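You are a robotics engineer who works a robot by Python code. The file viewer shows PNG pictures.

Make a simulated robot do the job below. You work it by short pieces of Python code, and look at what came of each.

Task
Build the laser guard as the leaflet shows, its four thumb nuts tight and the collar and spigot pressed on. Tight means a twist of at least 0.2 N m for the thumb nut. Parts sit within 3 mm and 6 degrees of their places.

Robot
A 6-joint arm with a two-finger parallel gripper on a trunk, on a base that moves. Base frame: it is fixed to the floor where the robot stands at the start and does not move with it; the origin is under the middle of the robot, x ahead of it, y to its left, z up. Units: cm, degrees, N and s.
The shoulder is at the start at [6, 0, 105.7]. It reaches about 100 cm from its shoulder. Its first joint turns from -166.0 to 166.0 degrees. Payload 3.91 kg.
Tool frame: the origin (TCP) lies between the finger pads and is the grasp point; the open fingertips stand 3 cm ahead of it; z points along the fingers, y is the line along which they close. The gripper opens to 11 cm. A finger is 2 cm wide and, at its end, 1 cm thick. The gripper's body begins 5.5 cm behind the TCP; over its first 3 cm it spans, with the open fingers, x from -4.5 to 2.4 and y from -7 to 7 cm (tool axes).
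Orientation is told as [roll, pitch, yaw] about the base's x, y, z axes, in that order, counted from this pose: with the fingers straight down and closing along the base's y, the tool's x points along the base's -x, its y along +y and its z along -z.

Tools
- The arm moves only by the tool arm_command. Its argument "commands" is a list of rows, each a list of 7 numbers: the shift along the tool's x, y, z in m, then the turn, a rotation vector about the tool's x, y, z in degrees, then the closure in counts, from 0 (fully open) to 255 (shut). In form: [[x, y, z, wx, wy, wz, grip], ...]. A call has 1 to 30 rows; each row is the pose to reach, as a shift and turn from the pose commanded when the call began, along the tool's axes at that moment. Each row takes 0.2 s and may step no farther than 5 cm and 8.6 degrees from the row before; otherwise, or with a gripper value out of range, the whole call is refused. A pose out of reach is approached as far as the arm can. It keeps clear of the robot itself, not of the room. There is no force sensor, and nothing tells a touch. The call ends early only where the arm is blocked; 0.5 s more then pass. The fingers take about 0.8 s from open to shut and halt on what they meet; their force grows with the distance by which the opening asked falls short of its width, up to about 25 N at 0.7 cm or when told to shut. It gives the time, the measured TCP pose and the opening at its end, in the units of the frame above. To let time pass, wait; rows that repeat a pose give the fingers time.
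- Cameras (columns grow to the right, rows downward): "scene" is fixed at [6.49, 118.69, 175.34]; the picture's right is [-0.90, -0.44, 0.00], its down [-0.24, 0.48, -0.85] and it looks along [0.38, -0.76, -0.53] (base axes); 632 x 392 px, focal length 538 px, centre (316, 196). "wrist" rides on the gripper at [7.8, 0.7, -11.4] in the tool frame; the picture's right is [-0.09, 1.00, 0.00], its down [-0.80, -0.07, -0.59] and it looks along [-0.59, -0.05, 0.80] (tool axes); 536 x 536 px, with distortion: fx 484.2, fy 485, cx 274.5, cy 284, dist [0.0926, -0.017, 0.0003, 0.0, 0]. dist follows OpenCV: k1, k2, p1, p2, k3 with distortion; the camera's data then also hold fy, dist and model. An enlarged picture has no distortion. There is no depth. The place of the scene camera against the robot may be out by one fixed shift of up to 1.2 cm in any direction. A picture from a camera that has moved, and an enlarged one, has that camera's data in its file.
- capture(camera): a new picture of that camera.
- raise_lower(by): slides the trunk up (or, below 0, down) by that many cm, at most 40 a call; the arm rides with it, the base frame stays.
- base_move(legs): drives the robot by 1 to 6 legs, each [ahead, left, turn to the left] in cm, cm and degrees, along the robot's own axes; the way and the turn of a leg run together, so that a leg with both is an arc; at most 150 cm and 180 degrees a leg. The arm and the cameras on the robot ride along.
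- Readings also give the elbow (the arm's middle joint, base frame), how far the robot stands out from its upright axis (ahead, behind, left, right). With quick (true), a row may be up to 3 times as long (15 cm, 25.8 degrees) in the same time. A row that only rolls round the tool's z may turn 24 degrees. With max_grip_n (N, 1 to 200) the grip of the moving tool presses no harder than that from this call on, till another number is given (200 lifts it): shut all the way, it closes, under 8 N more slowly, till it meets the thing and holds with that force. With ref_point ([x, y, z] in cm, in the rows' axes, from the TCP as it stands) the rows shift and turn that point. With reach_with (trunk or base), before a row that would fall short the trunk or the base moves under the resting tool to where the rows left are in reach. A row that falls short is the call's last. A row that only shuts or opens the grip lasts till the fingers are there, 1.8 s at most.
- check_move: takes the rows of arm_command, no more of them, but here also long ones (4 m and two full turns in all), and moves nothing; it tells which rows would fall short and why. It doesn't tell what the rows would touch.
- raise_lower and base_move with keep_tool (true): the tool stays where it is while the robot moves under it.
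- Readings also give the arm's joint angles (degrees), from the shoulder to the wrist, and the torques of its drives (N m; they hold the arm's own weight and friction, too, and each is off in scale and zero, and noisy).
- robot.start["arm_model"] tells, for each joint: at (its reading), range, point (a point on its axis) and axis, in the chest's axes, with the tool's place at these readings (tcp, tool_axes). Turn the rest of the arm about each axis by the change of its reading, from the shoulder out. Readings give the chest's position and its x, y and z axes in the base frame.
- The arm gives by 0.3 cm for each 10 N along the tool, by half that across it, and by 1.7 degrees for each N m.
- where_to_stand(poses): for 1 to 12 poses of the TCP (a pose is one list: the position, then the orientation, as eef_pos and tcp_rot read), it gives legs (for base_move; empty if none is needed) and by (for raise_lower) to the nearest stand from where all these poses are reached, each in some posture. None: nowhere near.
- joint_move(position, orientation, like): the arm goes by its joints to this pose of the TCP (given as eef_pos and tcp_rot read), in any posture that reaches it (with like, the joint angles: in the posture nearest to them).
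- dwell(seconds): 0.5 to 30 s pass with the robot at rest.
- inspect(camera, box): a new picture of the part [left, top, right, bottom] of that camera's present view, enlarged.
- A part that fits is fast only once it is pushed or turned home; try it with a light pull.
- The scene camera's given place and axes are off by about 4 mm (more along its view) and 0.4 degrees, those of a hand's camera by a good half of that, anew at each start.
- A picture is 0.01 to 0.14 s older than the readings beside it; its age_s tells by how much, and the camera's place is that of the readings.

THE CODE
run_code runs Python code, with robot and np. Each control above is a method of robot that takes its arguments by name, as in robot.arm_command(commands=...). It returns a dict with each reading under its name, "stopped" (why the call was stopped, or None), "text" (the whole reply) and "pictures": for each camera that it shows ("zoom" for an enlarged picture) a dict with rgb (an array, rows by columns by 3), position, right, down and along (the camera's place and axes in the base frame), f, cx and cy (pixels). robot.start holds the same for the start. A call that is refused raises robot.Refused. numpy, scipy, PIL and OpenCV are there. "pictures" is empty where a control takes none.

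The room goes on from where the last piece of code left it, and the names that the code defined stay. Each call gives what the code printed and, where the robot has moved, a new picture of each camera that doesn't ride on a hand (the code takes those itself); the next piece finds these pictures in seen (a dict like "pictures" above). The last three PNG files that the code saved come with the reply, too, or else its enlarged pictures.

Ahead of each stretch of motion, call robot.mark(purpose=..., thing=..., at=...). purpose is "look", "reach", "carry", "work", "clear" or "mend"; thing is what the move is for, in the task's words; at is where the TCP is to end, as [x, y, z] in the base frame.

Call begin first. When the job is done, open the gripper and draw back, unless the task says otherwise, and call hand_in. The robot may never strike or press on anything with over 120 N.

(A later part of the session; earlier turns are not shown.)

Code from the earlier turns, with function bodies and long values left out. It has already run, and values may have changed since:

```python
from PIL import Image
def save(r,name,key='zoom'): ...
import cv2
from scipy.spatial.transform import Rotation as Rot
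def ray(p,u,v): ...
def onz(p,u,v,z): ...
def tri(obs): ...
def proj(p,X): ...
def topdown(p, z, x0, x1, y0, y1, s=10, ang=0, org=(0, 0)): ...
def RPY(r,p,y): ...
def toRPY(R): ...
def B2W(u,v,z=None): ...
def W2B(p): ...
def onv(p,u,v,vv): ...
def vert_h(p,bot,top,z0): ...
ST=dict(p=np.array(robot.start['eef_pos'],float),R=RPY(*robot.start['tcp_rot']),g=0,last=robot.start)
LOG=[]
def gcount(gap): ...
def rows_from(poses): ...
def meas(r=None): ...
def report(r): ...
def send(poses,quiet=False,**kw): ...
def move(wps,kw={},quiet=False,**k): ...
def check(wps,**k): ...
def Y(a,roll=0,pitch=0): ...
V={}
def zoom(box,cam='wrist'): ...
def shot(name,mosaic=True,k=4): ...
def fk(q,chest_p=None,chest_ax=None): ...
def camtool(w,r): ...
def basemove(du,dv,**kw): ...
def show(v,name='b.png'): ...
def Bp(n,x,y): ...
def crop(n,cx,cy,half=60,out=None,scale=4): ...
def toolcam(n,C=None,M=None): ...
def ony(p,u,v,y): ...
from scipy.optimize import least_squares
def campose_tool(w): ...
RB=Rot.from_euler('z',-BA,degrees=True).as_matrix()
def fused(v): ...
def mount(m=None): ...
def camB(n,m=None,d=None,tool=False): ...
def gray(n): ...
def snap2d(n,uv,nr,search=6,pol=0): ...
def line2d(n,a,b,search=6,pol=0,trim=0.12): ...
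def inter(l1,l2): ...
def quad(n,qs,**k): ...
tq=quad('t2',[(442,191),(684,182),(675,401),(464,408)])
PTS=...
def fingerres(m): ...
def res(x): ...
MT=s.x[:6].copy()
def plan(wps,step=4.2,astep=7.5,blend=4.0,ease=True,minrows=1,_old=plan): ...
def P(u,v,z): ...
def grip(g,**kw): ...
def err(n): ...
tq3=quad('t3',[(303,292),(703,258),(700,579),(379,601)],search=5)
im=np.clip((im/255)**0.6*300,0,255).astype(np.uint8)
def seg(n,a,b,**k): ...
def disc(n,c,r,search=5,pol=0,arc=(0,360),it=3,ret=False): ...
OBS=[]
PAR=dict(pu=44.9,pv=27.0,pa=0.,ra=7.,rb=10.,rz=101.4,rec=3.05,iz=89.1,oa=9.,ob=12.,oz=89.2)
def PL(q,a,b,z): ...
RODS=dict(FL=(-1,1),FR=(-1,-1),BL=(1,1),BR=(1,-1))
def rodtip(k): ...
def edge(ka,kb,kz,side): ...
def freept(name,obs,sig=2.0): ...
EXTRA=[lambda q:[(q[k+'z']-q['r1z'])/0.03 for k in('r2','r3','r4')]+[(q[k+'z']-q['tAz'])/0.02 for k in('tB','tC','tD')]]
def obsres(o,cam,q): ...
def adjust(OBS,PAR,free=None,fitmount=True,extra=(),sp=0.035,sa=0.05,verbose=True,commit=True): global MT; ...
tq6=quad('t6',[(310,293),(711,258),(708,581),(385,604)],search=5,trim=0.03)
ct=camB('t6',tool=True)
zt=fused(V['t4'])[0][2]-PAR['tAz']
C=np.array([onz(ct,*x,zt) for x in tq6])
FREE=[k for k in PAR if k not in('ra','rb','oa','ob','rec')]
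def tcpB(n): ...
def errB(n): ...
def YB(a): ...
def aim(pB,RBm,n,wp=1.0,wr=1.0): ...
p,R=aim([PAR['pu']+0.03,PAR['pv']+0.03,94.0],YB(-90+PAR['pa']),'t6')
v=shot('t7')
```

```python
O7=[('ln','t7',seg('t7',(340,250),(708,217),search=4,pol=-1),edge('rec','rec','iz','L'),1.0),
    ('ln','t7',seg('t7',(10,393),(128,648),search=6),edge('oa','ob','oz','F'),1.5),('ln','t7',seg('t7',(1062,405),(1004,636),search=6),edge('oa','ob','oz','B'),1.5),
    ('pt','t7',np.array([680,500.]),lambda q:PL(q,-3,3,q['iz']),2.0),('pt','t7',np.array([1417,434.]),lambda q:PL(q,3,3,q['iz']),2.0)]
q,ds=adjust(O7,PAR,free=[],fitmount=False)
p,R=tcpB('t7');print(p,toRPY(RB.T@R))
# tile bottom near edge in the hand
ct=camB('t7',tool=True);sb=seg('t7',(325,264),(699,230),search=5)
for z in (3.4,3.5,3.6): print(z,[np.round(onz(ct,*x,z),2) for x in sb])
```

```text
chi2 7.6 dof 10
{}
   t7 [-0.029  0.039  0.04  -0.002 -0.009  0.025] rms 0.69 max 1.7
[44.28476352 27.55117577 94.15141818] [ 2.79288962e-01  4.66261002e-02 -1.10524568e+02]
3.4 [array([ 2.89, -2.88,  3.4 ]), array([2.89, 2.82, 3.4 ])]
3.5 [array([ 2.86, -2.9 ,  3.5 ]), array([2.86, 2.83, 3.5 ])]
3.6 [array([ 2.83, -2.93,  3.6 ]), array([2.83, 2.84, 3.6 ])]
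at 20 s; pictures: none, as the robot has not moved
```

```python
p,R=aim([PAR['pu']+0.03,PAR['pv']+0.03,93.4],YB(-90+PAR['pa']),'t7')
move([(p,R,None)],minrows=2)
v=shot('t8');show(v,'a.png');print(tcpB('t8')[0],err('t8'))
def overlay(n,segs,name='a.png',cam=None,box=None,scale=0.5,gamma=1.0,col=(255,0,0)):
    cam=cam or camB(n);im=V[n]['big']['rgb']
    if gamma!=1: im=np.clip((im/255.)**gamma*270,0,255).astype(np.uint8)
    x0,y0=0,0
    if box is not None: x0,y0,x1,y1=[2*b for b in box];im=im[y0:y1,x0:x1]
    im=cv2.resize(im,None,fx=scale,fy=scale,interpolation=cv2.INTER_AREA if scale<1 else cv2.INTER_CUBIC)
    for s in segs:
        uv=((proj(cam,s)-[x0,y0])*scale-0.5)*16
        cv2.polylines(im,[np.clip(uv,-1e6,1e6).round().astype(np.int32)],False,col,1,cv2.LINE_AA,4)
    if name: Image.fromarray(im).save(name)
    return im
overlay('t8',[edge('rec','rec','iz',s)(PAR) for s in 'FBLR']+[edge('oa','ob','oz',s)(PAR) for s in 'FBLR'],gamma=0.6);
```

```text
t 20.9 B [44.32 27.39 93.45] rpy [0.2, 0.0, -110.5] gap 5.58 | meas-cmd [-0.22  0.22 -0.04] [-0.09 -0.18 -0.13] stopped None
   q [38.6, 36.0, 0.0, 100.2, 0.1, 43.6, 71.4] tq [-0.88, -11.8, 0.73, -4.49, -0.59, 0.0, 0.05]
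[44.38423582 27.32175303 93.41843919] (array([-0.15,  0.15, -0.08]), array([-0.08, -0.16, -0.16]))
at 21 s; pictures: scene, a.png
```

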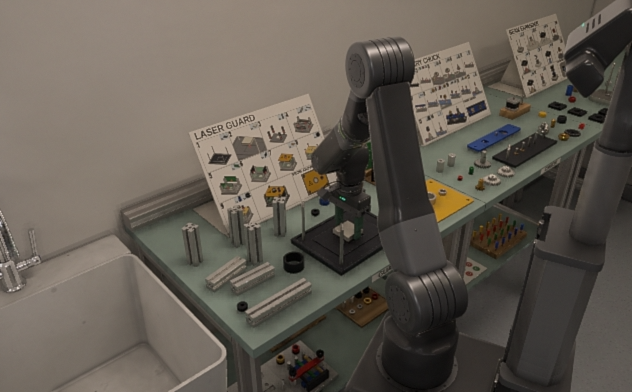

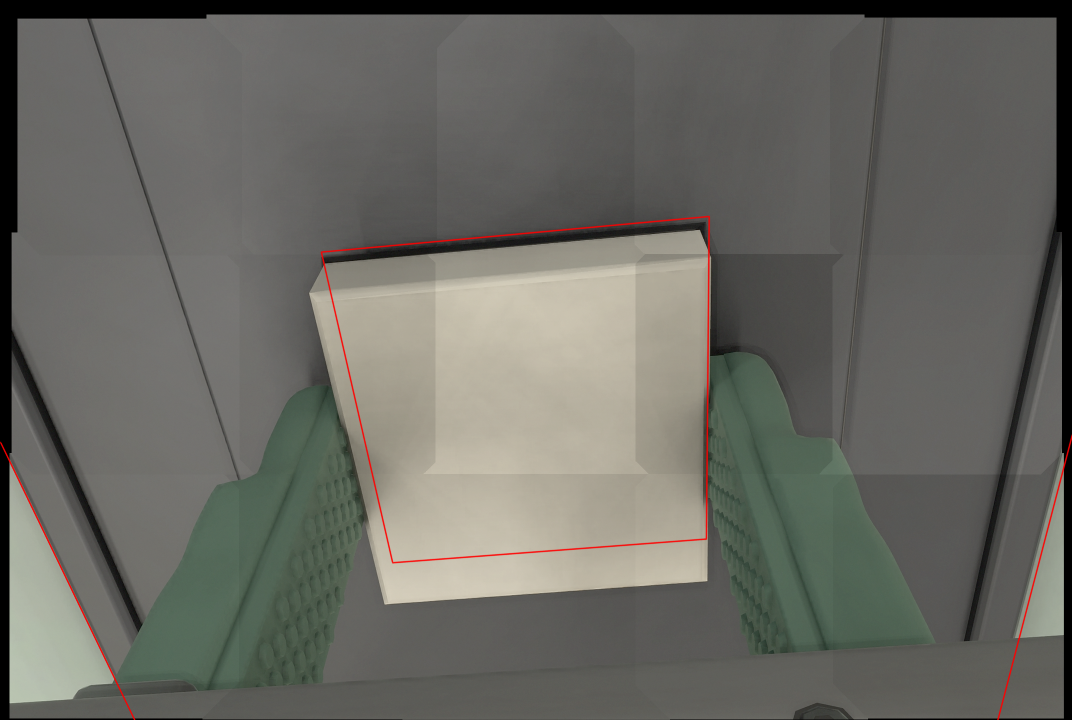

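```python
p,R=aim([PAR['pu']+0.03,PAR['pv']+0.03,92.68],YB(-90+PAR['pa']),'t8')
move([(p,R,None)],minrows=2)
v=shot('t9');print(tcpB('t9')[0],err('t9'))
overlay('t9',[edge('rec','rec','iz',s)(PAR) for s in 'FBLR']+[edge('oa','ob','oz',s)(PAR) for s in 'FBLR'],gamma=0.6);
```

```text
t 21.5 B [44.49 27.33 92.99] rpy [0.0, 0.4, -110.6] gap 5.58 | meas-cmd [-0.11  0.17  0.23] [ 0.32 -0.16 -0.23] stopped None
   q [38.8, 36.8, 0.0, 99.7, 0.4, 43.5, 71.1] tq [-1.55, -10.5, 0.55, -3.66, -0.45, 0.1, 0.04]
[44.54292643 27.21772119 92.92414126] (array([-0.06,  0.06,  0.17]), array([ 0.29, -0.19, -0.22]))
at 22 s; pictures: scene, a.png
```

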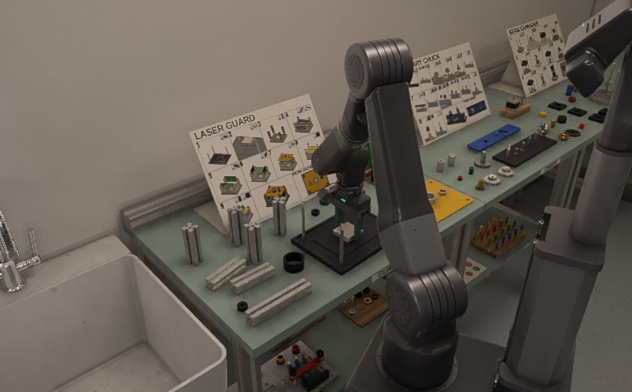

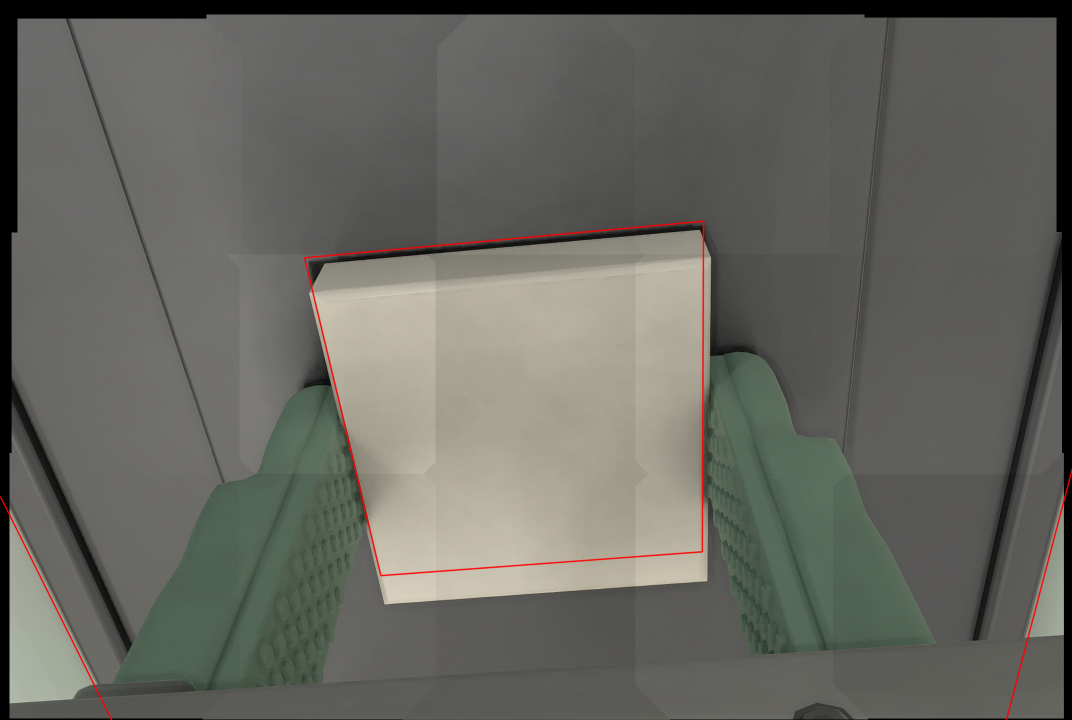

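```python
a=overlay('t9',[],name=None,box=(290,235,400,310),scale=3,gamma=0.45);b=overlay('t9',[],name=None,box=(630,205,740,280),scale=3,gamma=0.45)
c=overlay('t6',[],name=None,box=(345,100,455,175),scale=3,gamma=0.45);d=overlay('plate1',[],name=None,box=(545,270,655,345),scale=3,gamma=0.45)
Image.fromarray(np.vstack([np.hstack([a,b]),np.hstack([c,d])])).save('a.png')
```

```text
at 22 s; pictures: a.png
```

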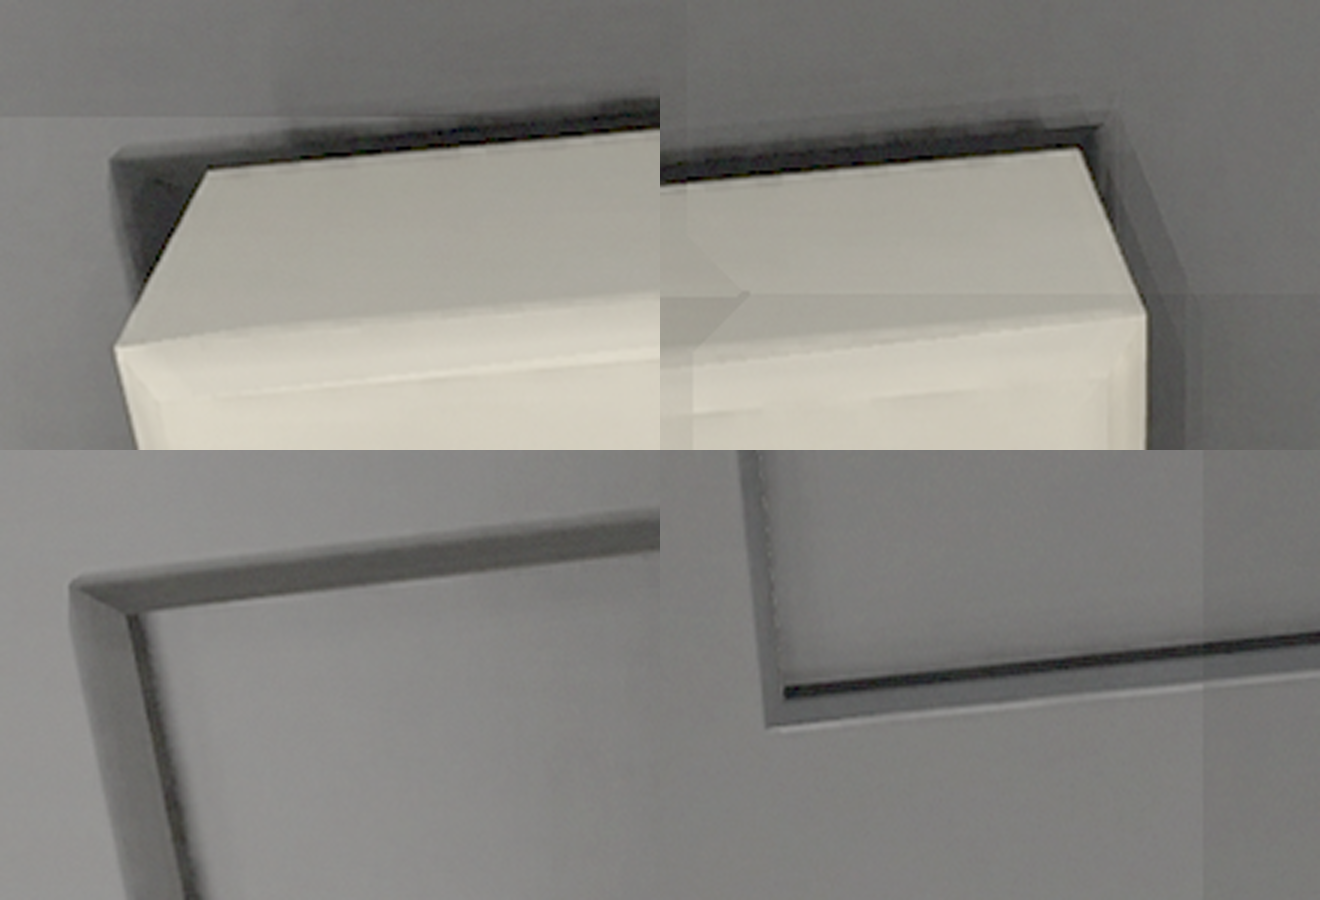

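```python
def nudge(du=0,dv=0,dz=0,dyaw=0,g=None,rows=2,**k):
    return move([(ST['p']+P(du,dv,dz),Rot.from_euler('z',dyaw,degrees=True).as_matrix()@ST['R'],g)],minrows=rows,**k)
nudge(-0.13,0.04,0.0)
v=shot('t10');print(tcpB('t10')[0],err('t10'))
a=overlay('t10',[],name=None,box=(290,235,400,310),scale=3,gamma=0.45);b=overlay('t10',[],name=None,box=(630,205,740,280),scale=3,gamma=0.45)
Image.fromarray(np.hstack([a,b])).save('a.png')
```

```text
t 22.0 B [44.45 27.33 92.99] rpy [-0.1, 0.4, -110.5] gap 5.58 | meas-cmd [-0.02  0.13  0.23] [ 0.32 -0.06 -0.13] stopped None
   q [38.8, 36.8, 0.0, 99.8, 0.4, 43.4, 71.0] tq [-0.19, -9.35, 0.3, -3.23, -0.59, 0.0, 0.07]
[44.50347955 27.2346633  92.91578305] (array([0.04, 0.04, 0.16]), array([ 0.26, -0.2 , -0.14]))
at 22 s; pictures: scene, a.png
```

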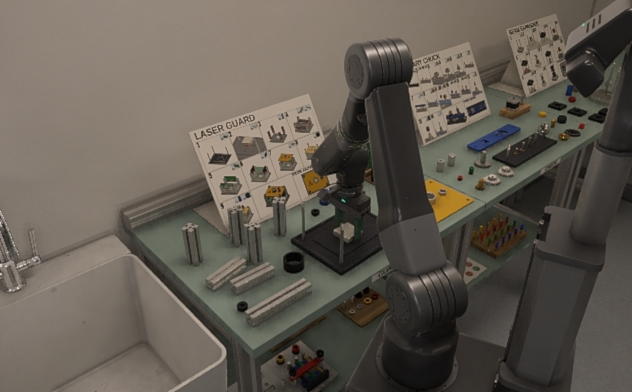

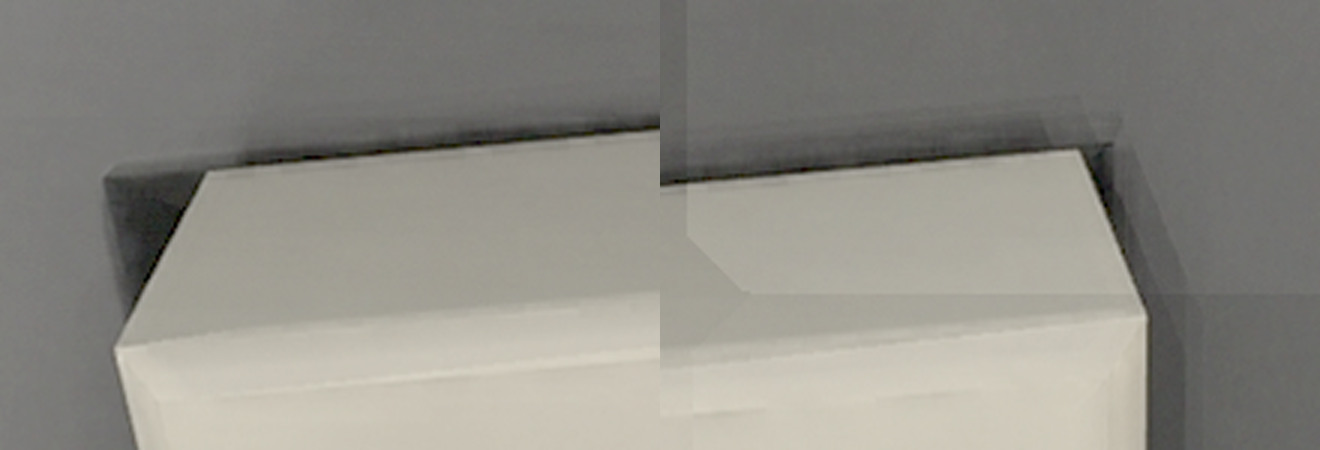

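```python
for n in('t8','t9','t10'): print(n,V[n]['raw']['position'],V[n]['raw']['age_s'],V[n]['read']['eef_pos'])
def autoseg(n,X,t0=0,t1=1,**k):
    uv=proj(camB(n),[X[0]+t0*(X[1]-X[0]),X[0]+t1*(X[1]-X[0])])/2;return seg(n,uv[0],uv[1],**k)
for n in('t8','t9','t10'):
    a=seg(n,(12,505),(95,690),search=25,pol=0,trim=0.2) if n!='t8' else seg(n,(12,460),(112,675),search=15,trim=0.2)
    b=seg(n,(1060,505),(1030,630),search=25,trim=0.2) if n!='t8' else seg(n,(1060,462),(1016,632),search=15,trim=0.2)
    c=camB(n);print(n,[np.round(onz(c,*x,PAR['oz']),2) for x in (*a,*b)])
r=robot.capture(camera='wrist');print(r['pictures']['wrist']['position'])
a=overlay('t9',[],name=None,scale=0.33,gamma=0.6);b=overlay('t10',[],name=None,scale=0.33,gamma=0.6)
Image.fromarray(np.hstack([a,b])).save('a.png')
```

```text
t8 [ 54.62  16.27 104.81] 0.116 [51.26, 9.33, 93.45]
t9 [ 54.72  16.03 104.34] 0.113 [51.39, 9.21, 92.99]
t10 [ 54.68  16.07 104.33] 0.111 [51.36, 9.23, 92.99]
t8 [array([34.91, 26.87, 89.46]), array([35.  , 21.64, 89.46]), array([53.86, 25.4 , 89.46]), array([53.92, 21.35, 89.46])]
t9 [array([34.99, 26.14, 89.46]), array([35.06, 21.66, 89.46]), array([53.91, 24.73, 89.46]), array([53.95, 21.81, 89.46])]
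t10 [array([34.88, 26.11, 89.46]), array([34.96, 21.64, 89.46]), array([53.95, 24.73, 89.46]), array([53.99, 21.81, 89.46])]
[ 54.68  16.07 104.33]
at 22 s; pictures: a.png
```

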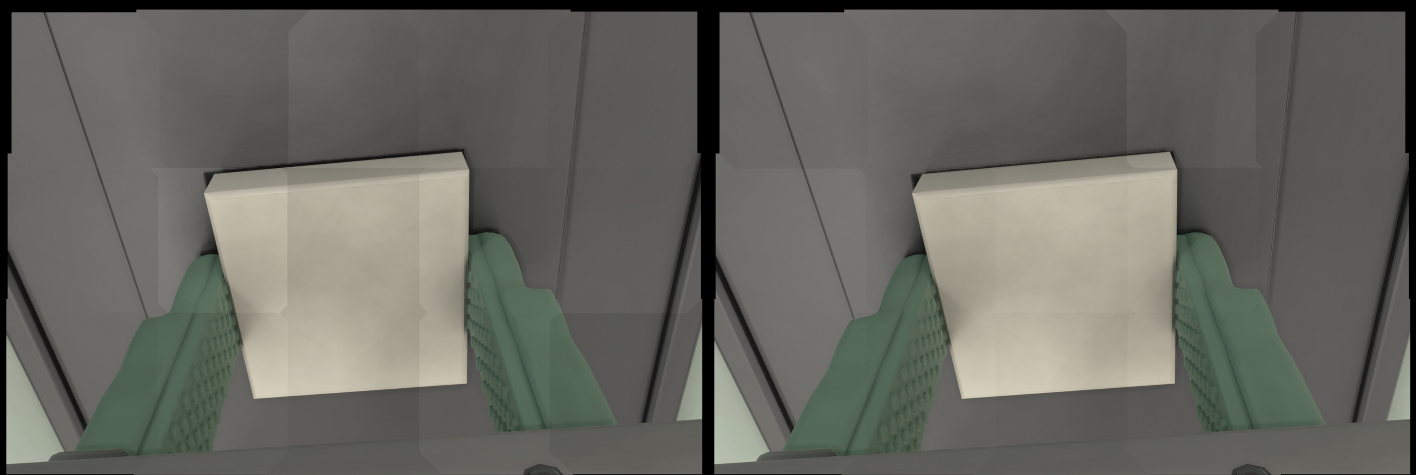

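```python
a=overlay('t1',[],name=None,box=(555,290,715,440),scale=2.2);b=overlay('t1',[],name=None,box=(340,560,500,710),scale=2.2)
Image.fromarray(np.hstack([a,b])).save('a.png')
c=camB('t1')
for z in (97.6,98.0,98.4,98.8):
    print(z,[np.round(onz(c,2*x,2*y,z),2).tolist() for x,y in [(632,369),(591,312),(696,327),(670,423),(573,409),(410,650)]])
print([np.round(onz(c,2*x,2*y,87.6),2).tolist() for x,y in [(580,197),(659,206),(428,445),(485,478),(235,321),(300,362),(222,596),(284,591)]])
c=camB('plate1');print([np.round(onz(c,2*x,2*y,98.3),2).tolist() for x,y in [(934,638)]],[np.round(onz(c,2*x,2*y,87.6),2).tolist() for x,y in [(825,499),(868,470)]])
a=overlay('plate1',[],name=None,box=(810,460,980,660),scale=1.6);b=overlay('left1',[],name=None,box=(130,420,310,700),scale=1.6*200/280)
Image.fromarray(np.hstack([a,b[:a.shape[0]]])).save('b.png')
```

```text
97.6 [[64.63, 62.36, 97.6], [62.66, 63.26, 97.6], [65.52, 64.39, 97.6], [66.62, 61.44, 97.6], [63.79, 60.36, 97.6], [63.63, 48.98, 97.6]]
98.0 [[64.51, 62.51, 98.0], [62.57, 63.39, 98.0], [65.38, 64.5, 98.0], [66.46, 61.59, 98.0], [63.68, 60.53, 98.0], [63.52, 49.33, 98.0]]
98.4 [[64.38, 62.65, 98.4], [62.47, 63.52, 98.4], [65.24, 64.61, 98.4], [66.31, 61.75, 98.4], [63.57, 60.7, 98.4], [63.41, 49.67, 98.4]]
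98.8 [[64.26, 62.79, 98.8], [62.38, 63.65, 98.8], [65.11, 64.73, 98.8], [66.16, 61.91, 98.8], [63.46, 60.88, 98.8], [63.3, 50.02, 98.8]]
[[62.38, 63.54, 87.6], [65.07, 64.72, 87.6], [62.04, 51.41, 87.6], [64.93, 51.17, 87.6], [52.99, 52.64, 87.6], [55.86, 52.28, 87.6], [57.04, 38.96, 87.6], [59.51, 40.75, 87.6]]
[[59.57, 38.94, 98.3]] [[59.2, 36.82, 87.6], [57.67, 38.83, 87.6]]
at 22 s; pictures: a.png, b.png
```

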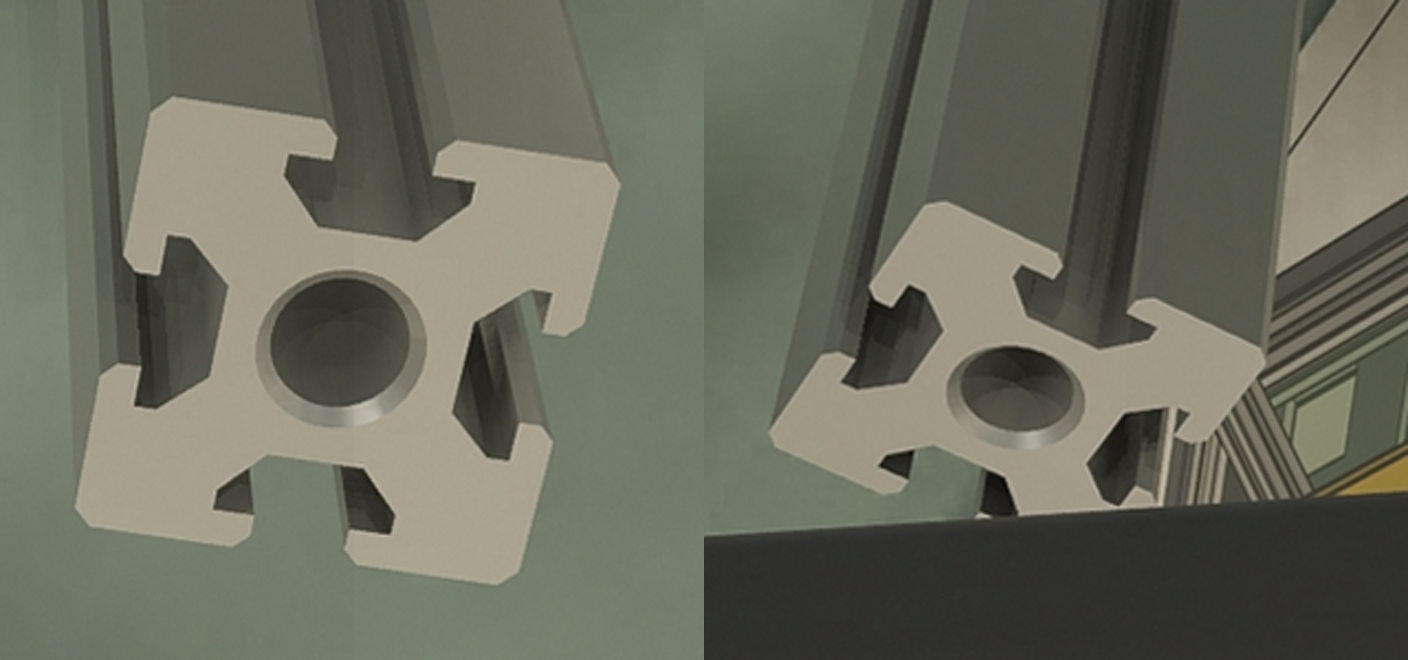

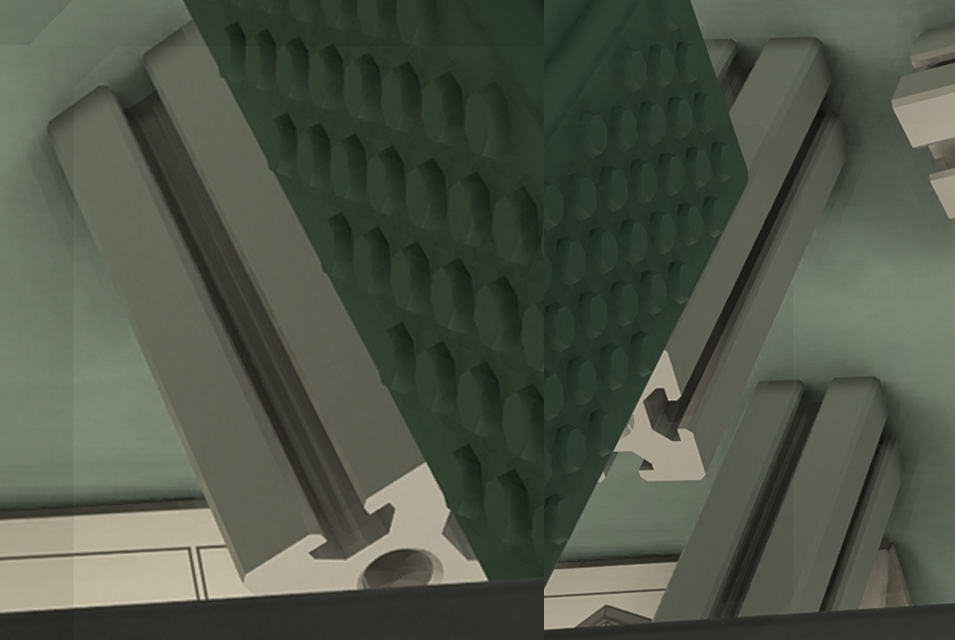

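```python
vs=[(172,97),(151,115),(124,260),(134,272),(159,275),(167,235),(190,238),(228,286),(210,377),(158,408),(134,405),(141,367),(118,364),(100,374),(75,507),(90,527),(234,546),(251,535),(254,515),(214,510),(218,490),(267,455),(364,467),(394,512),(390,535),(349,531),(345,549),(357,565),(497,585),(519,571),(552,440),(542,425),(519,423),(509,461),(485,458),(452,412),(476,322),(528,290),(551,293),(541,333),(565,336),(582,325),(620,183),(607,162),(457,140),(438,152),(433,175),(476,181),(470,204),(416,241),(316,226),(284,177),(288,154),(332,160),(337,137),(325,119)]
c=camB('t1');X=np.array([onz(c,1110+(x+.5)/2.2,580+(y+.5)/2.2,98.6) for x,y in vs])[:,:2];cen=X.mean(0);d=X[43]-X[0];a=np.arctan2(d[1],d[0]);print(cen,np.degrees(a))
Lc=(X-cen)@np.array([[np.cos(a),-np.sin(a)],[np.sin(a),np.cos(a)]]);S8=np.sort(abs(Lc),axis=1)
print(np.round(S8[:14],3).tolist());
from scipy.cluster.vq import kmeans2
k,_=kmeans2(S8,S8[1:8].copy(),minit='matrix');print(np.round(k,3))
print([round(float(np.linalg.norm(onz(c,1110+a_/2.2,580+b_/2.2,98.6)-onz(c,1110+c_/2.2,580+d_/2.2,98.6))),3) for a_,b_,c_,d_ in[(256,348,427,348),(271,343,410,343)]])
# rod diameter
c=camB('t5');l1=seg('t5',(175,125),(262,57),search=8);l2=seg('t5',(190,150),(283,80),search=8)
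for l in(l1,l2):
    o,d1=ray(c,*l[0]);_,d2=ray(c,*l[1]);n_=np.cross(d1,d2);n_/=np.linalg.norm(n_);print('rod side',(rodtip('FL')(PAR)-o)@n_,(rodtip('FL')(PAR)-[0,0,12]-o)@n_)
a=overlay('t5',[],name=None,box=(105,35,305,215),scale=1.7,gamma=0.6);b=overlay('plate1',[],name=None,box=(255,60,375,180),scale=1.7*1.5,gamma=0.6)
Image.fromarray(np.hstack([a,b[:a.shape[0]]])).save('a.png')
```

```text
[64.34630003 62.71550812] 21.149351516758944
[[1.389, 1.512], [1.377, 1.498], [0.396, 1.498], [0.325, 1.42], [0.329, 1.258], [0.605, 1.256], [0.608, 1.108], [0.323, 0.807], [0.319, 0.804], [0.588, 1.1], [0.591, 1.258], [0.319, 1.26], [0.321, 1.412], [0.409, 1.516]]
[[1.388 1.511]
 [0.415 1.508]
 [0.322 1.412]
 [0.324 1.26 ]
 [0.6   1.258]
 [0.598 1.102]
 [0.323 0.809]]
[1.109, 0.9]
rod side 0.384139705580295 0.41585905189844147
rod side -0.2643006444992304 -0.41717410775416097
at 22 s; pictures: a.png
```

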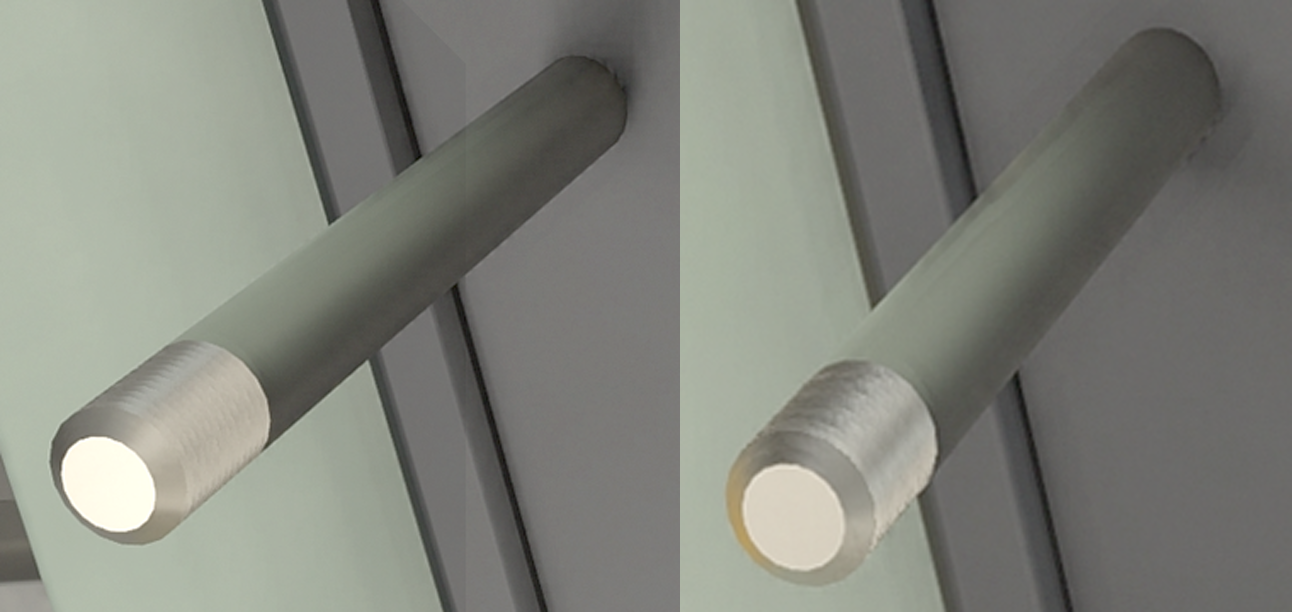

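```python
robot.mark(purpose='clear',thing='white tile',at=(ST['p']+[0,0,13]).tolist())
grip(gcount(7.0))
v=shot('t11');show(v,'a.png')
# ---------- model fitter
E8=np.array([(0.32,0.8),(0.595,1.1),(0.595,1.25),(0.32,1.25),(0.32,1.41),(0.41,1.5),(1.38,1.5)])
Q=np.vstack([E8,E8[::-1,::-1]]);PROF=np.vstack([Q@np.linalg.matrix_power(np.array([[0,-1],[1,0]]),i) for i in range(4)])
def samples(a,b,n=None,trim=0.1,ds=0.25):
    a=np.array(a,float);b=np.array(b,float);L=np.linalg.norm(b-a);n=n or max(int(L/ds),1)
    t=(np.linspace(trim,1-trim,n) if n>1 else np.array([.5]))[:,None];return a+t*(b-a),np.tile((b-a)/L,(n,1))
def circ(c,r,n=24,arc=(0,360)):
    a=np.radians(np.linspace(*arc,n,endpoint=False));return np.array(c)+r*np.stack([np.cos(a),np.sin(a),0*a],1),np.stack([-np.sin(a),np.cos(a),0*a],1)
def cat(L): return np.vstack([x[0] for x in L]),np.vstack([x[1] for x in L])
def xf(XT,p,R): return XT[0]@R.T+p,XT[1]@R.T
def Rz(a): return Rot.from_euler('z',a,degrees=True).as_matrix()
PROFS=cat([samples([*PROF[i],0],[*PROF[(i+1)%56],0],trim=0.2,ds=0.14) for i in range(56) if np.linalg.norm(PROF[i]-PROF[(i+1)%56])>0.2]+[circ([0,0,0],0.55)])
def hidden(o,X,boxes):
    h=np.zeros(len(X),bool)
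    for p,R,lo,hi in boxes:
        a=R.T@(o-p);d=(X-p)@R-a;d[abs(d)<1e-9]=1e-9;t1=(np.array(lo)-a)/d;t2=(np.array(hi)-a)/d
        tn=np.minimum(t1,t2).max(1);tf=np.maximum(t1,t2).min(1);h|=(tn<tf)&(tf>0)&(tn<1-0.25/np.linalg.norm(d,axis=1))
    return h
def handboxes(n,tool=False,held=None):
    p,R=(np.zeros(3),np.eye(3)) if tool else tcpB(n);g=V[n]['read']['finger_gap']/2
    B=[(p,R,(-4.5,-9,-9),(2.55,9,-5.4))]
    for s in(-1,1):
        for th,z1 in((1.3,3.2),(2.2,1.3)):
            ys=sorted([s*(g-0.12),s*(g+th)]);B.append((p,R,(-1.2,ys[0],-6),(1.2,ys[1],z1)))
    if held is not None: B.append((p,R,*held))
    return B
def track(views,q0,free,fitview=True,sp=0.05,sa=0.05,prior={},searches=(14,6,3),verbose=True,minst=4,sig=1.5):
    """views: {name:(model(q,cam)->(X,T), boxes, toolframe)}"""
    names=list(views);nv=len(names) if fitview else 0;q0=dict(q0)
    x=np.r_[np.concatenate([V[n].get('d',np.zeros(6)) for n in names]) if fitview else [],[q0[k] for k in free]]
    def un(x):
        q=dict(q0);q.update(zip(free,x[6*nv:]));return q,{n:camB(n,d=x[6*i:6*i+6] if fitview else None,tool=views[n][2]) for i,n in enumerate(names)}
    for se in searches:
        q,cams=un(x);D={}
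        for n in names:
            X,T=views[n][0](q,cams[n]);uv=proj(cams[n],X);t=proj(cams[n],X+0.01*T)-uv;t/=np.linalg.norm(t,axis=1)[:,None];nr=np.stack([-t[:,1],t[:,0]],1)
            ok=(uv[:,0]>50)&(uv[:,0]<2100)&(uv[:,1]>50)&(uv[:,1]<1420)&((X-cams[n]['position'])@cams[n]['along']>1)&~hidden(cams[n]['position'],X,views[n][1])
            idx=np.where(ok)[0];m,st=snap2d(n,uv[idx],nr[idx],se);k=st>minst;D[n]=(idx[k],m[k],nr[idx][k],np.clip(st[k]/12,0.3,1))
        def res(x):
            q,cams=un(x);r=[]
            for i,n in enumerate(names):
                idx,m,nr,w=D[n];e=((proj(cams[n],views[n][0](q,cams[n])[0][idx])-m)*nr).sum(1)/sig
                c=max(se/4,0.8)/sig;r.append(w*np.sign(e)*c*np.sqrt(np.log1p((e/c)**2)))
                if fitview: r+=[x[6*i:6*i+3]/sp,x[6*i+3:6*i+6]/sa]
            r.append([(q[k]-a)/b for k,(a,b) in prior.items()])
            return np.concatenate(r)
        s=least_squares(res,x,diff_step=None,x_scale=0.05,max_nfev=40);x=s.x
    q,cams=un(x);sd=np.sqrt(np.diag(np.linalg.pinv(s.jac.T@s.jac)))
    for i,n in enumerate(names):
        idx,m,nr,w=D[n];e=((proj(cams[n],views[n][0](q,cams[n])[0][idx])-m)*nr).sum(1)
        if fitview: V[n]['d']=x[6*i:6*i+6].copy()
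        V[n]['dbg']=(m,e)
        if verbose: print('  ',n,'pts',len(e),'med',round(float(np.median(abs(e))),2),'in',round(float((abs(e)<1.2).mean()),2),*( ('d',np.round(x[6*i:6*i+6],3),'+-',np.round(sd[6*i:6*i+3],3)) if fitview else ()))
    if verbose and free: print('  ',{k:(round(float(q[k]),3),round(float(e),3)) for k,e in zip(free,sd[6*nv:])})
    return q
def dbg(n,name='a.png',gamma=0.7,scale=0.5,box=None,more=()):
    im=overlay(n,[],name=None,gamma=gamma,scale=scale,box=box);o=np.zeros(2) if box is None else 2*np.array(box[:2])
    for m,e in [V[n]['dbg'],*more]:
        for a,b in zip(m,e): cv2.circle(im,tuple(int(t) for t in ((a-o)*scale-0.5)*16),20,(0,255,0) if abs(b)<1.2 else (255,0,0),-1,cv2.LINE_AA,4)
    if name: Image.fromarray(im).save(name)
    return im
def posttop(k): return lambda q,cam:xf(PROFS,np.array([q[k+'u'],q[k+'v'],q['pz']]),Rz(q[k+'a']))
PQ=dict(pz=98.65,P1u=64.34,P1v=62.72,P1a=21.2,P2u=63.36,P2v=49.85,P2a=-4.7,P3u=54.24,P3v=50.97,P3a=-7.,P4u=59.4,P4v=39.0,P4a=36.)
PQ=track({'t1':(lambda q,c:cat([posttop('P1')(q,c),posttop('P2')(q,c)]),handboxes('t1'),False)},PQ,['pz','P1u','P1v','P1a','P2u','P2v','P2a'],fitview=False)
dbg('t1','b.png');
```

```text
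t 22.8 B [44.34 27.12 92.86] rpy [0.0, 0.0, -110.6] gap 7.04 | meas-cmd [-0.13 -0.08  0.1 ] [-0.08 -0.16 -0.23] stopped None
   q [38.7, 36.8, 0.0, 100.0, 0.0, 43.2, 71.3] tq [-0.74, -8.57, 0.7, -3.62, -0.52, 0.05, 0.1]
   t1 pts 172 med 0.07 in 1.0
   {'pz': (98.798, 0.046), 'P1u': (64.283, 0.014), 'P1v': (62.787, 0.017), 'P1a': (20.911, 0.166), 'P2u': (63.337, 0.012), 'P2v': (50.012, 0.038), 'P2a': (-2.411, 0.307)}
at 23 s; pictures: scene, a.png, b.png
```

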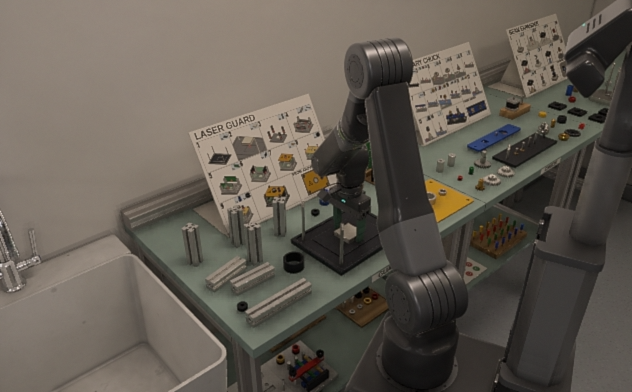

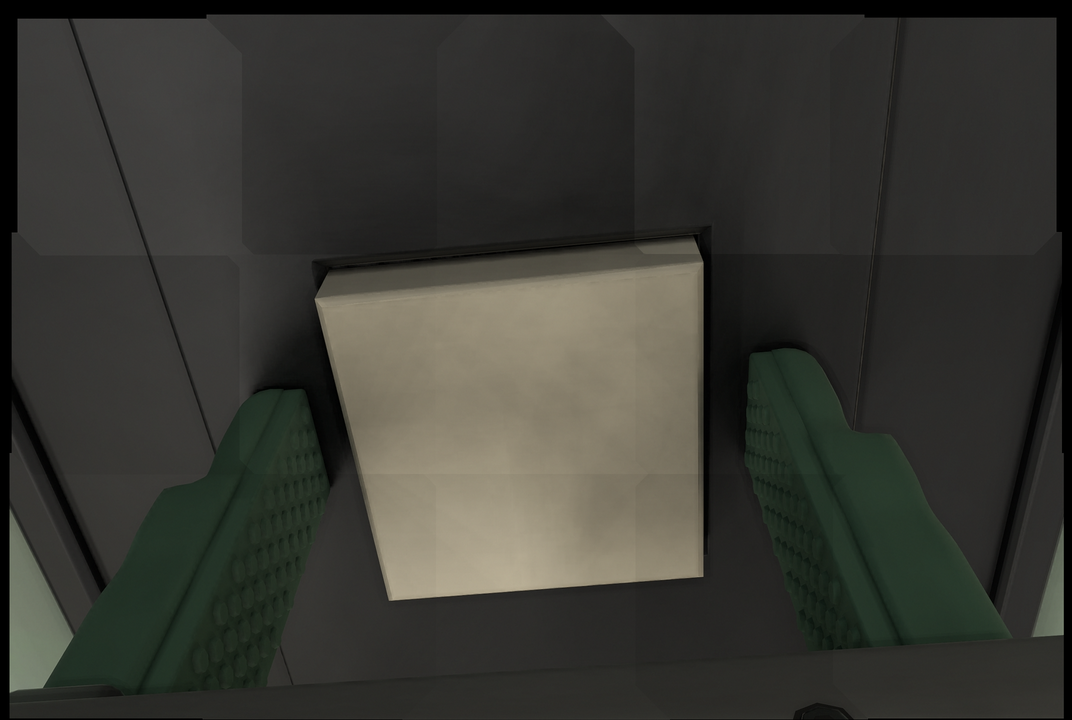

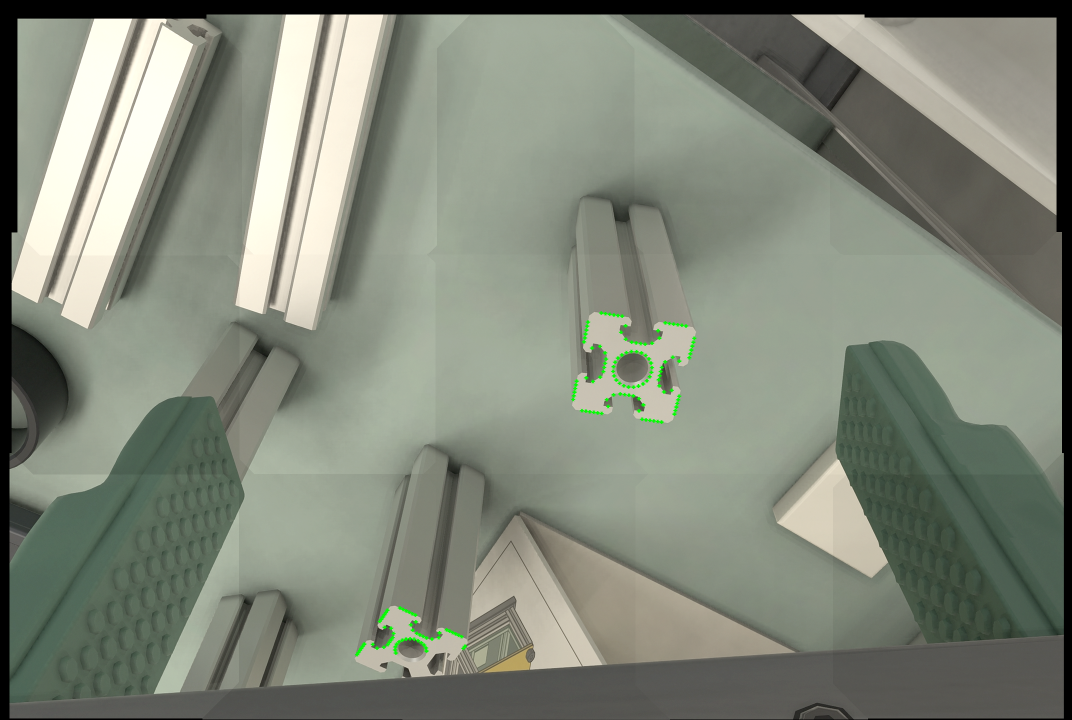

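```python
robot.mark(purpose='reach',thing='first post',at=P(59.4,39,98.8).tolist())
move([(P(44.6,27.5,107.5),None,None),(P(59.3,39.1,105.5),Y(-54),gcount(5.5))],blend=5)
v=shot('p4a')
PQ=track({'p4a':(posttop('P4'),handboxes('p4a'),False)},PQ,['pz','P4u','P4v','P4a'],fitview=False,searches=(40,20,8,3))
dbg('p4a');print(tcpB('p4a')[0],err('p4a'))
```

```text
t 25.4 B [ 59.16  38.97 105.64] rpy [-0.1, 0.1, -75.3] gap 5.43 | meas-cmd [-0.14 -0.13  0.14] [0.02 0.14 0.1 ] stopped None
   q [22.1, 36.4, 0.0, 73.8, 0.0, 69.9, 52.8] tq [-0.97, -12.95, 0.69, -6.51, -0.69, 0.01, 0.06]
   p4a pts 89 med 0.05 in 1.0
   {'pz': (98.751, 0.035), 'P4u': (59.17, 0.008), 'P4v': (38.838, 0.012), 'P4a': (39.29, 0.142)}
[ 59.07448208  38.98101668 105.57201161] (array([-0.23, -0.12,  0.07]), array([0.11, 0.12, 0.08]))
at 25 s; pictures: scene, a.png
```

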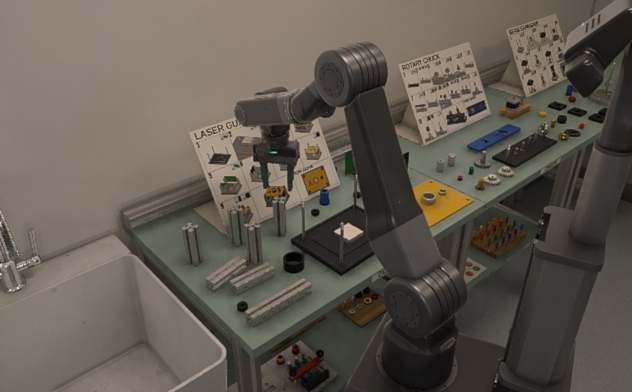

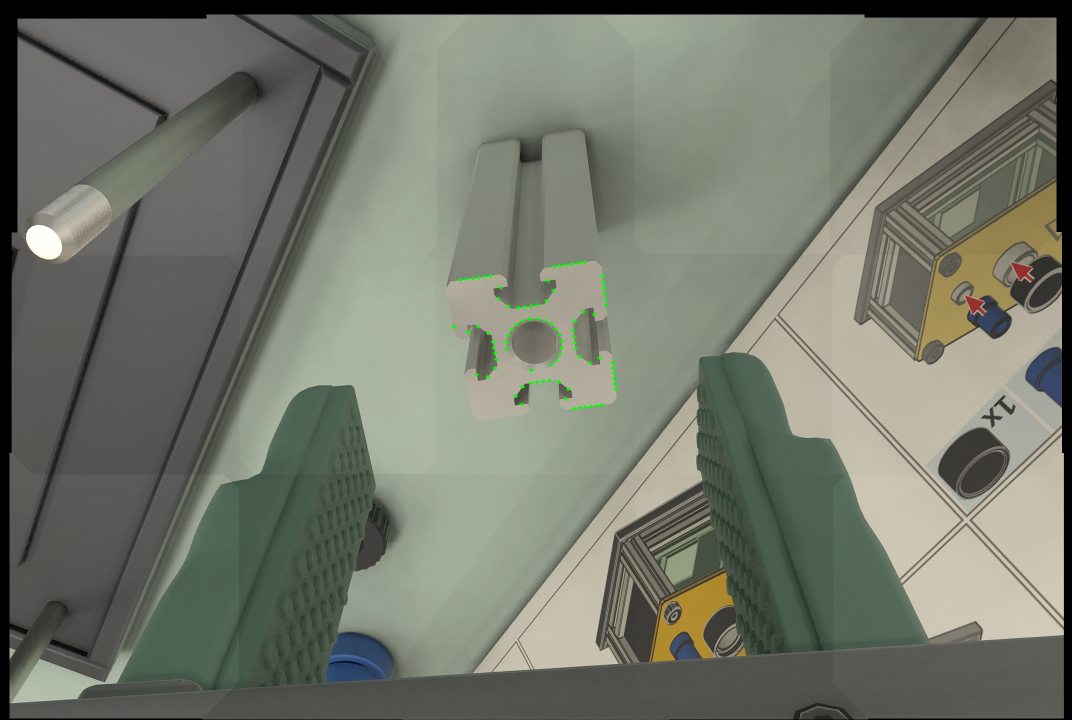

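```python
_send0=send
def send(poses,quiet=False,**kw):
    prev=(ST['p'].copy(),ST['R'].copy());r=_send0(poses,quiet=quiet,**kw);LOG[-1]['path']=[prev]+[(p,R) for p,R,g in poses];return r
p,R=aim([PQ['P4u'],PQ['P4v'],98.75],YB(PQ['P4a']-90),'p4a',wp=0.5,wr=0.5)
move([(p+[0,0,3],R,gcount(4.6)),(p,R,None)],step=3)
v=shot('p4b')
q=track({'p4b':(posttop('P4'),handboxes('p4b'),False)},PQ,[],fitview=True,sp=0.07,searches=(20,8,3))
dbg('p4b');print(tcpB('p4b')[0],err('p4b'))
JI=[0,1,3,4,5,6]
def ik(p,R,q0,ch):
    def f(x):
        q=np.array(q0,float);q[JI]=x;pp,RR=fk(q,*ch);return np.r_[pp-p,20*Rot.from_matrix(RR@R.T).as_rotvec()]
    q=np.array(q0,float);q[JI]=least_squares(f,np.array(q0,float)[JI]).x;return q
prev=None
for n,v in V.items():
    if n in('plate1','left1'): continue
    rd=v['read'];ch=(rd['chest position'],rd['chest axes']);p_,R_=tcpB(n)
    qc=ik(*v['cmd'],rd['joint angles'],ch);qa=ik(RB.T@p_,RB.T@R_,rd['joint angles'],ch)
    print(n,'err',np.round((qa-qc)[JI],2),'move',None if prev is None else np.round((qc-prev)[JI],1));prev=qc
```

```text
t 26.8 B [59.21 39.06 98.66] rpy [-0.2, 0.1, -72.1] gap 4.64 | meas-cmd [-0.07  0.16 -0.05] [0.01 0.28 0.05] stopped None
   q [22.0, 41.3, 0.0, 78.0, -0.1, 60.8, 49.7] tq [-1.04, -13.97, 0.39, -5.97, -0.7, 0.18, 0.08]
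   p4b pts 90 med 0.09 in 0.99 d [-0.069  0.013 -0.038 -0.001 -0.002 -0.003] +- [0.007 0.01  0.016]
[59.05178045 38.9977233  98.68644678] (array([-0.16,  0.09,  0.01]), array([0.03, 0.23, 0.03]))
t1 err [-0.15  0.12 -0.07 -0.16  0.22  0.18] move None
t2 err [-0.03  0.08 -0.31  0.    0.61  0.03] move [  9.5  31.9 -40.2  -0.    8.3  25.4]
t3 err [-0.06  0.24 -0.46 -0.07  0.3   0.04] move [  1.3   5.    5.6   0.  -10.6   1.5]
t4 err [-0.04  0.14 -0.36  0.    0.14 -0.  ] move [-0. -0. -0. -0.  0.  0.]
t5 err [-0.15  0.26  0.23 -0.15 -0.32  0.35] move [ 23.  -56.1  65.9  -0.   -9.8 -25.8]
t6 err [-0.01  0.43 -0.11 -0.27 -0.08  0.32] move [  9.3  10.8   3.9  -0.  -14.8  -9.3]
t7 err [-0.19 -0.02  0.32 -0.13 -0.3   0.44] move [ -0.2   6.4   4.5   0.3 -11.2  -1. ]
t8 err [-0.14 -0.14  0.5  -0.04 -0.54  0.33] move [ 0.1  1.3 -0.3 -0.2 -0.7 -0. ]
t9 err [ 0.11 -0.29  0.03  0.48  0.17 -0.24] move [-0.   1.   0.  -0.1 -0.8  0.1]
t10 err [ 0.09 -0.2  -0.11  0.45  0.21 -0.28] move [ 0.  -0.1  0.2  0.  -0.1 -0. ]
t11 err [ 0.13 -0.27  0.13  0.02 -0.04 -0.06] move [ 0. -0.  0. -0.  0. -0.]
p4a err [ 0.17 -0.23  0.24  0.11  0.12 -0.29] move [-16.8  -0.6 -26.3  -0.   26.6 -18.1]
p4b err [-0.09 -0.15  0.33  0.02  0.05  0.06] move [ 0.2  4.8  4.3 -0.1 -9.2 -3.4]
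at 27 s; pictures: scene, a.png
```

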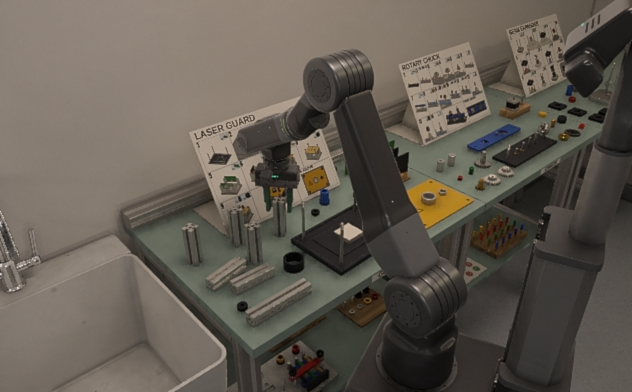

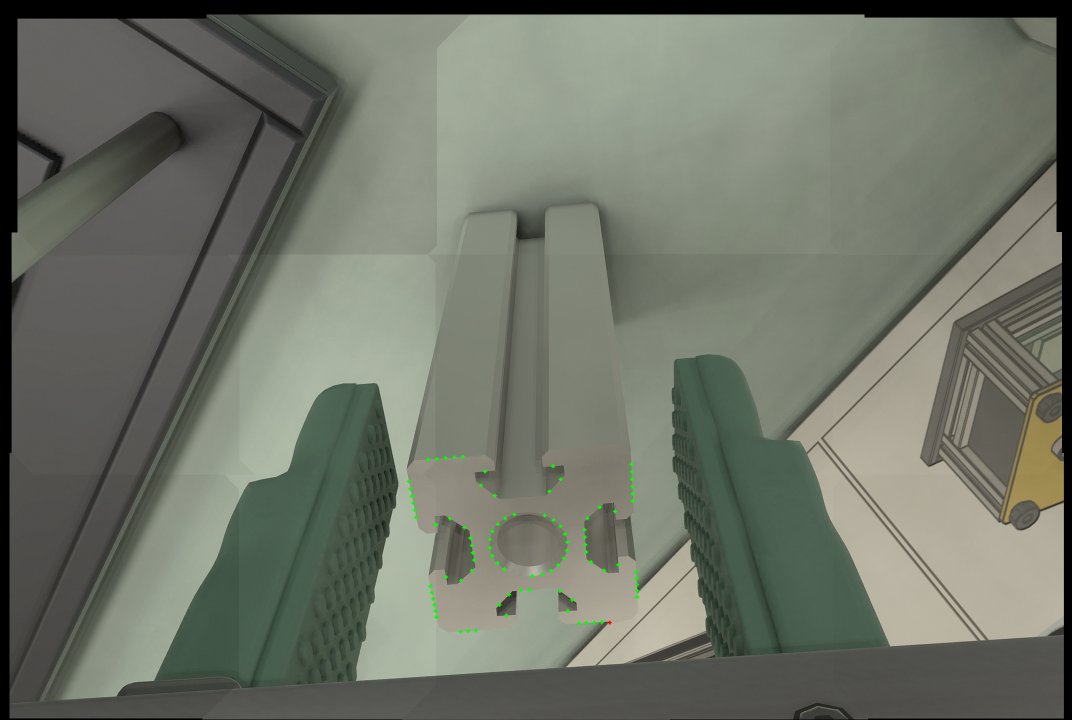

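```python
def postfull(p,R,cam,L):
    """top outline, the long edges and the foot edge of the face nearest to the camera; R's z is up along the post"""
    o=R.T@(cam['position']-p);k=int(np.round(np.degrees(np.arctan2(o[1],o[0]))/90))%4 if not hasattr(postfull,'k') else postfull.k
    Rk=R@Rz(90*k);parts=[]
    for s in(-1,1):
        parts.append(samples([1.38,s*1.5,-0.5],[1.38,s*1.5,-L+0.5],n=24,trim=0))
        parts.append(samples([1.41,s*0.32,-0.5],[1.41,s*0.32,-L+0.5],n=12,trim=0))
        parts.append(samples([1.5,s*0.5,-L],[1.5,s*1.25,-L],n=10,trim=0))
    return cat([xf(PROFS,p,R),xf(cat(parts),p,Rk)])
PQ['L']=10.9
q=track({'p4b':(lambda q,c:postfull(np.array([q['P4u'],q['P4v'],q['pz']]),Rz(q['P4a']),c,q['L']),handboxes('p4b'),False),
         'p4a':(lambda q,c:postfull(np.array([q['P4u'],q['P4v'],q['pz']]),Rz(q['P4a']),c,q['L']),handboxes('p4a'),False)},PQ,['L','pz','P4u','P4v','P4a'],sp=0.05,searches=(8,4,3))
PQ.update(q)
dbg('p4b','b.png',box=(400,170,660,330),scale=2);
grip(255)
v=shot('p4c')
def rodpos(k): return rodtip(k)(PAR)
robot.mark(purpose='carry',thing='first post',at=P(*rodpos('BR')[:2],100.2).tolist())
t=rodpos('BR')
move([(ST['p']+[0,0,15.5],None,None),(P(t[0],t[1]+0.2,115.0),Y(-90+PAR['pa']),None)],blend=3)
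v=shot('p4d');show(v,'a.png');print(tcpB('p4d')[0],err('p4d'))
```

```text
p4b pts 153 med 0.09 in 0.99 d [-0.034  0.007 -0.016  0.002 -0.014 -0.001] +- [0.036 0.036 0.038]
   p4a pts 158 med 0.06 in 1.0 d [ 0.034 -0.007  0.016  0.    -0.009  0.001] +- [0.036 0.036 0.038]
   {'L': (10.896, 0.044), 'pz': (98.776, 0.038), 'P4u': (59.204, 0.036), 'P4v': (38.834, 0.036), 'P4a': (39.302, 0.092)}
t 27.8 B [59.2  39.05 98.7 ] rpy [-0.2, -0.2, -72.1] gap 2.99 | meas-cmd [-0.08  0.16 -0.01] [-0.23  0.09  0.05] stopped None
   q [22.0, 41.2, 0.0, 78.2, -0.3, 60.6, 49.9] tq [-1.06, -13.56, 0.57, -6.33, -0.73, 0.08, 0.02]
t 30.5 B [ 51.55  17.64 114.93] rpy [-0.2, 0.0, -110.6] gap 2.99 | meas-cmd [-0.02  0.05 -0.07] [-0.    0.2  -0.07] stopped None
   q [46.1, 32.1, 0.0, 64.9, -0.1, 83.2, 64.1] tq [-0.9, -12.88, 0.47, -8.16, -0.94, 0.16, 0.07]
[ 51.60158818  17.64795267 114.87428021] (array([ 0.04,  0.06, -0.13]), array([ 0.02,  0.22, -0.07]))
at 30 s; pictures: scene, b.png, a.png
```

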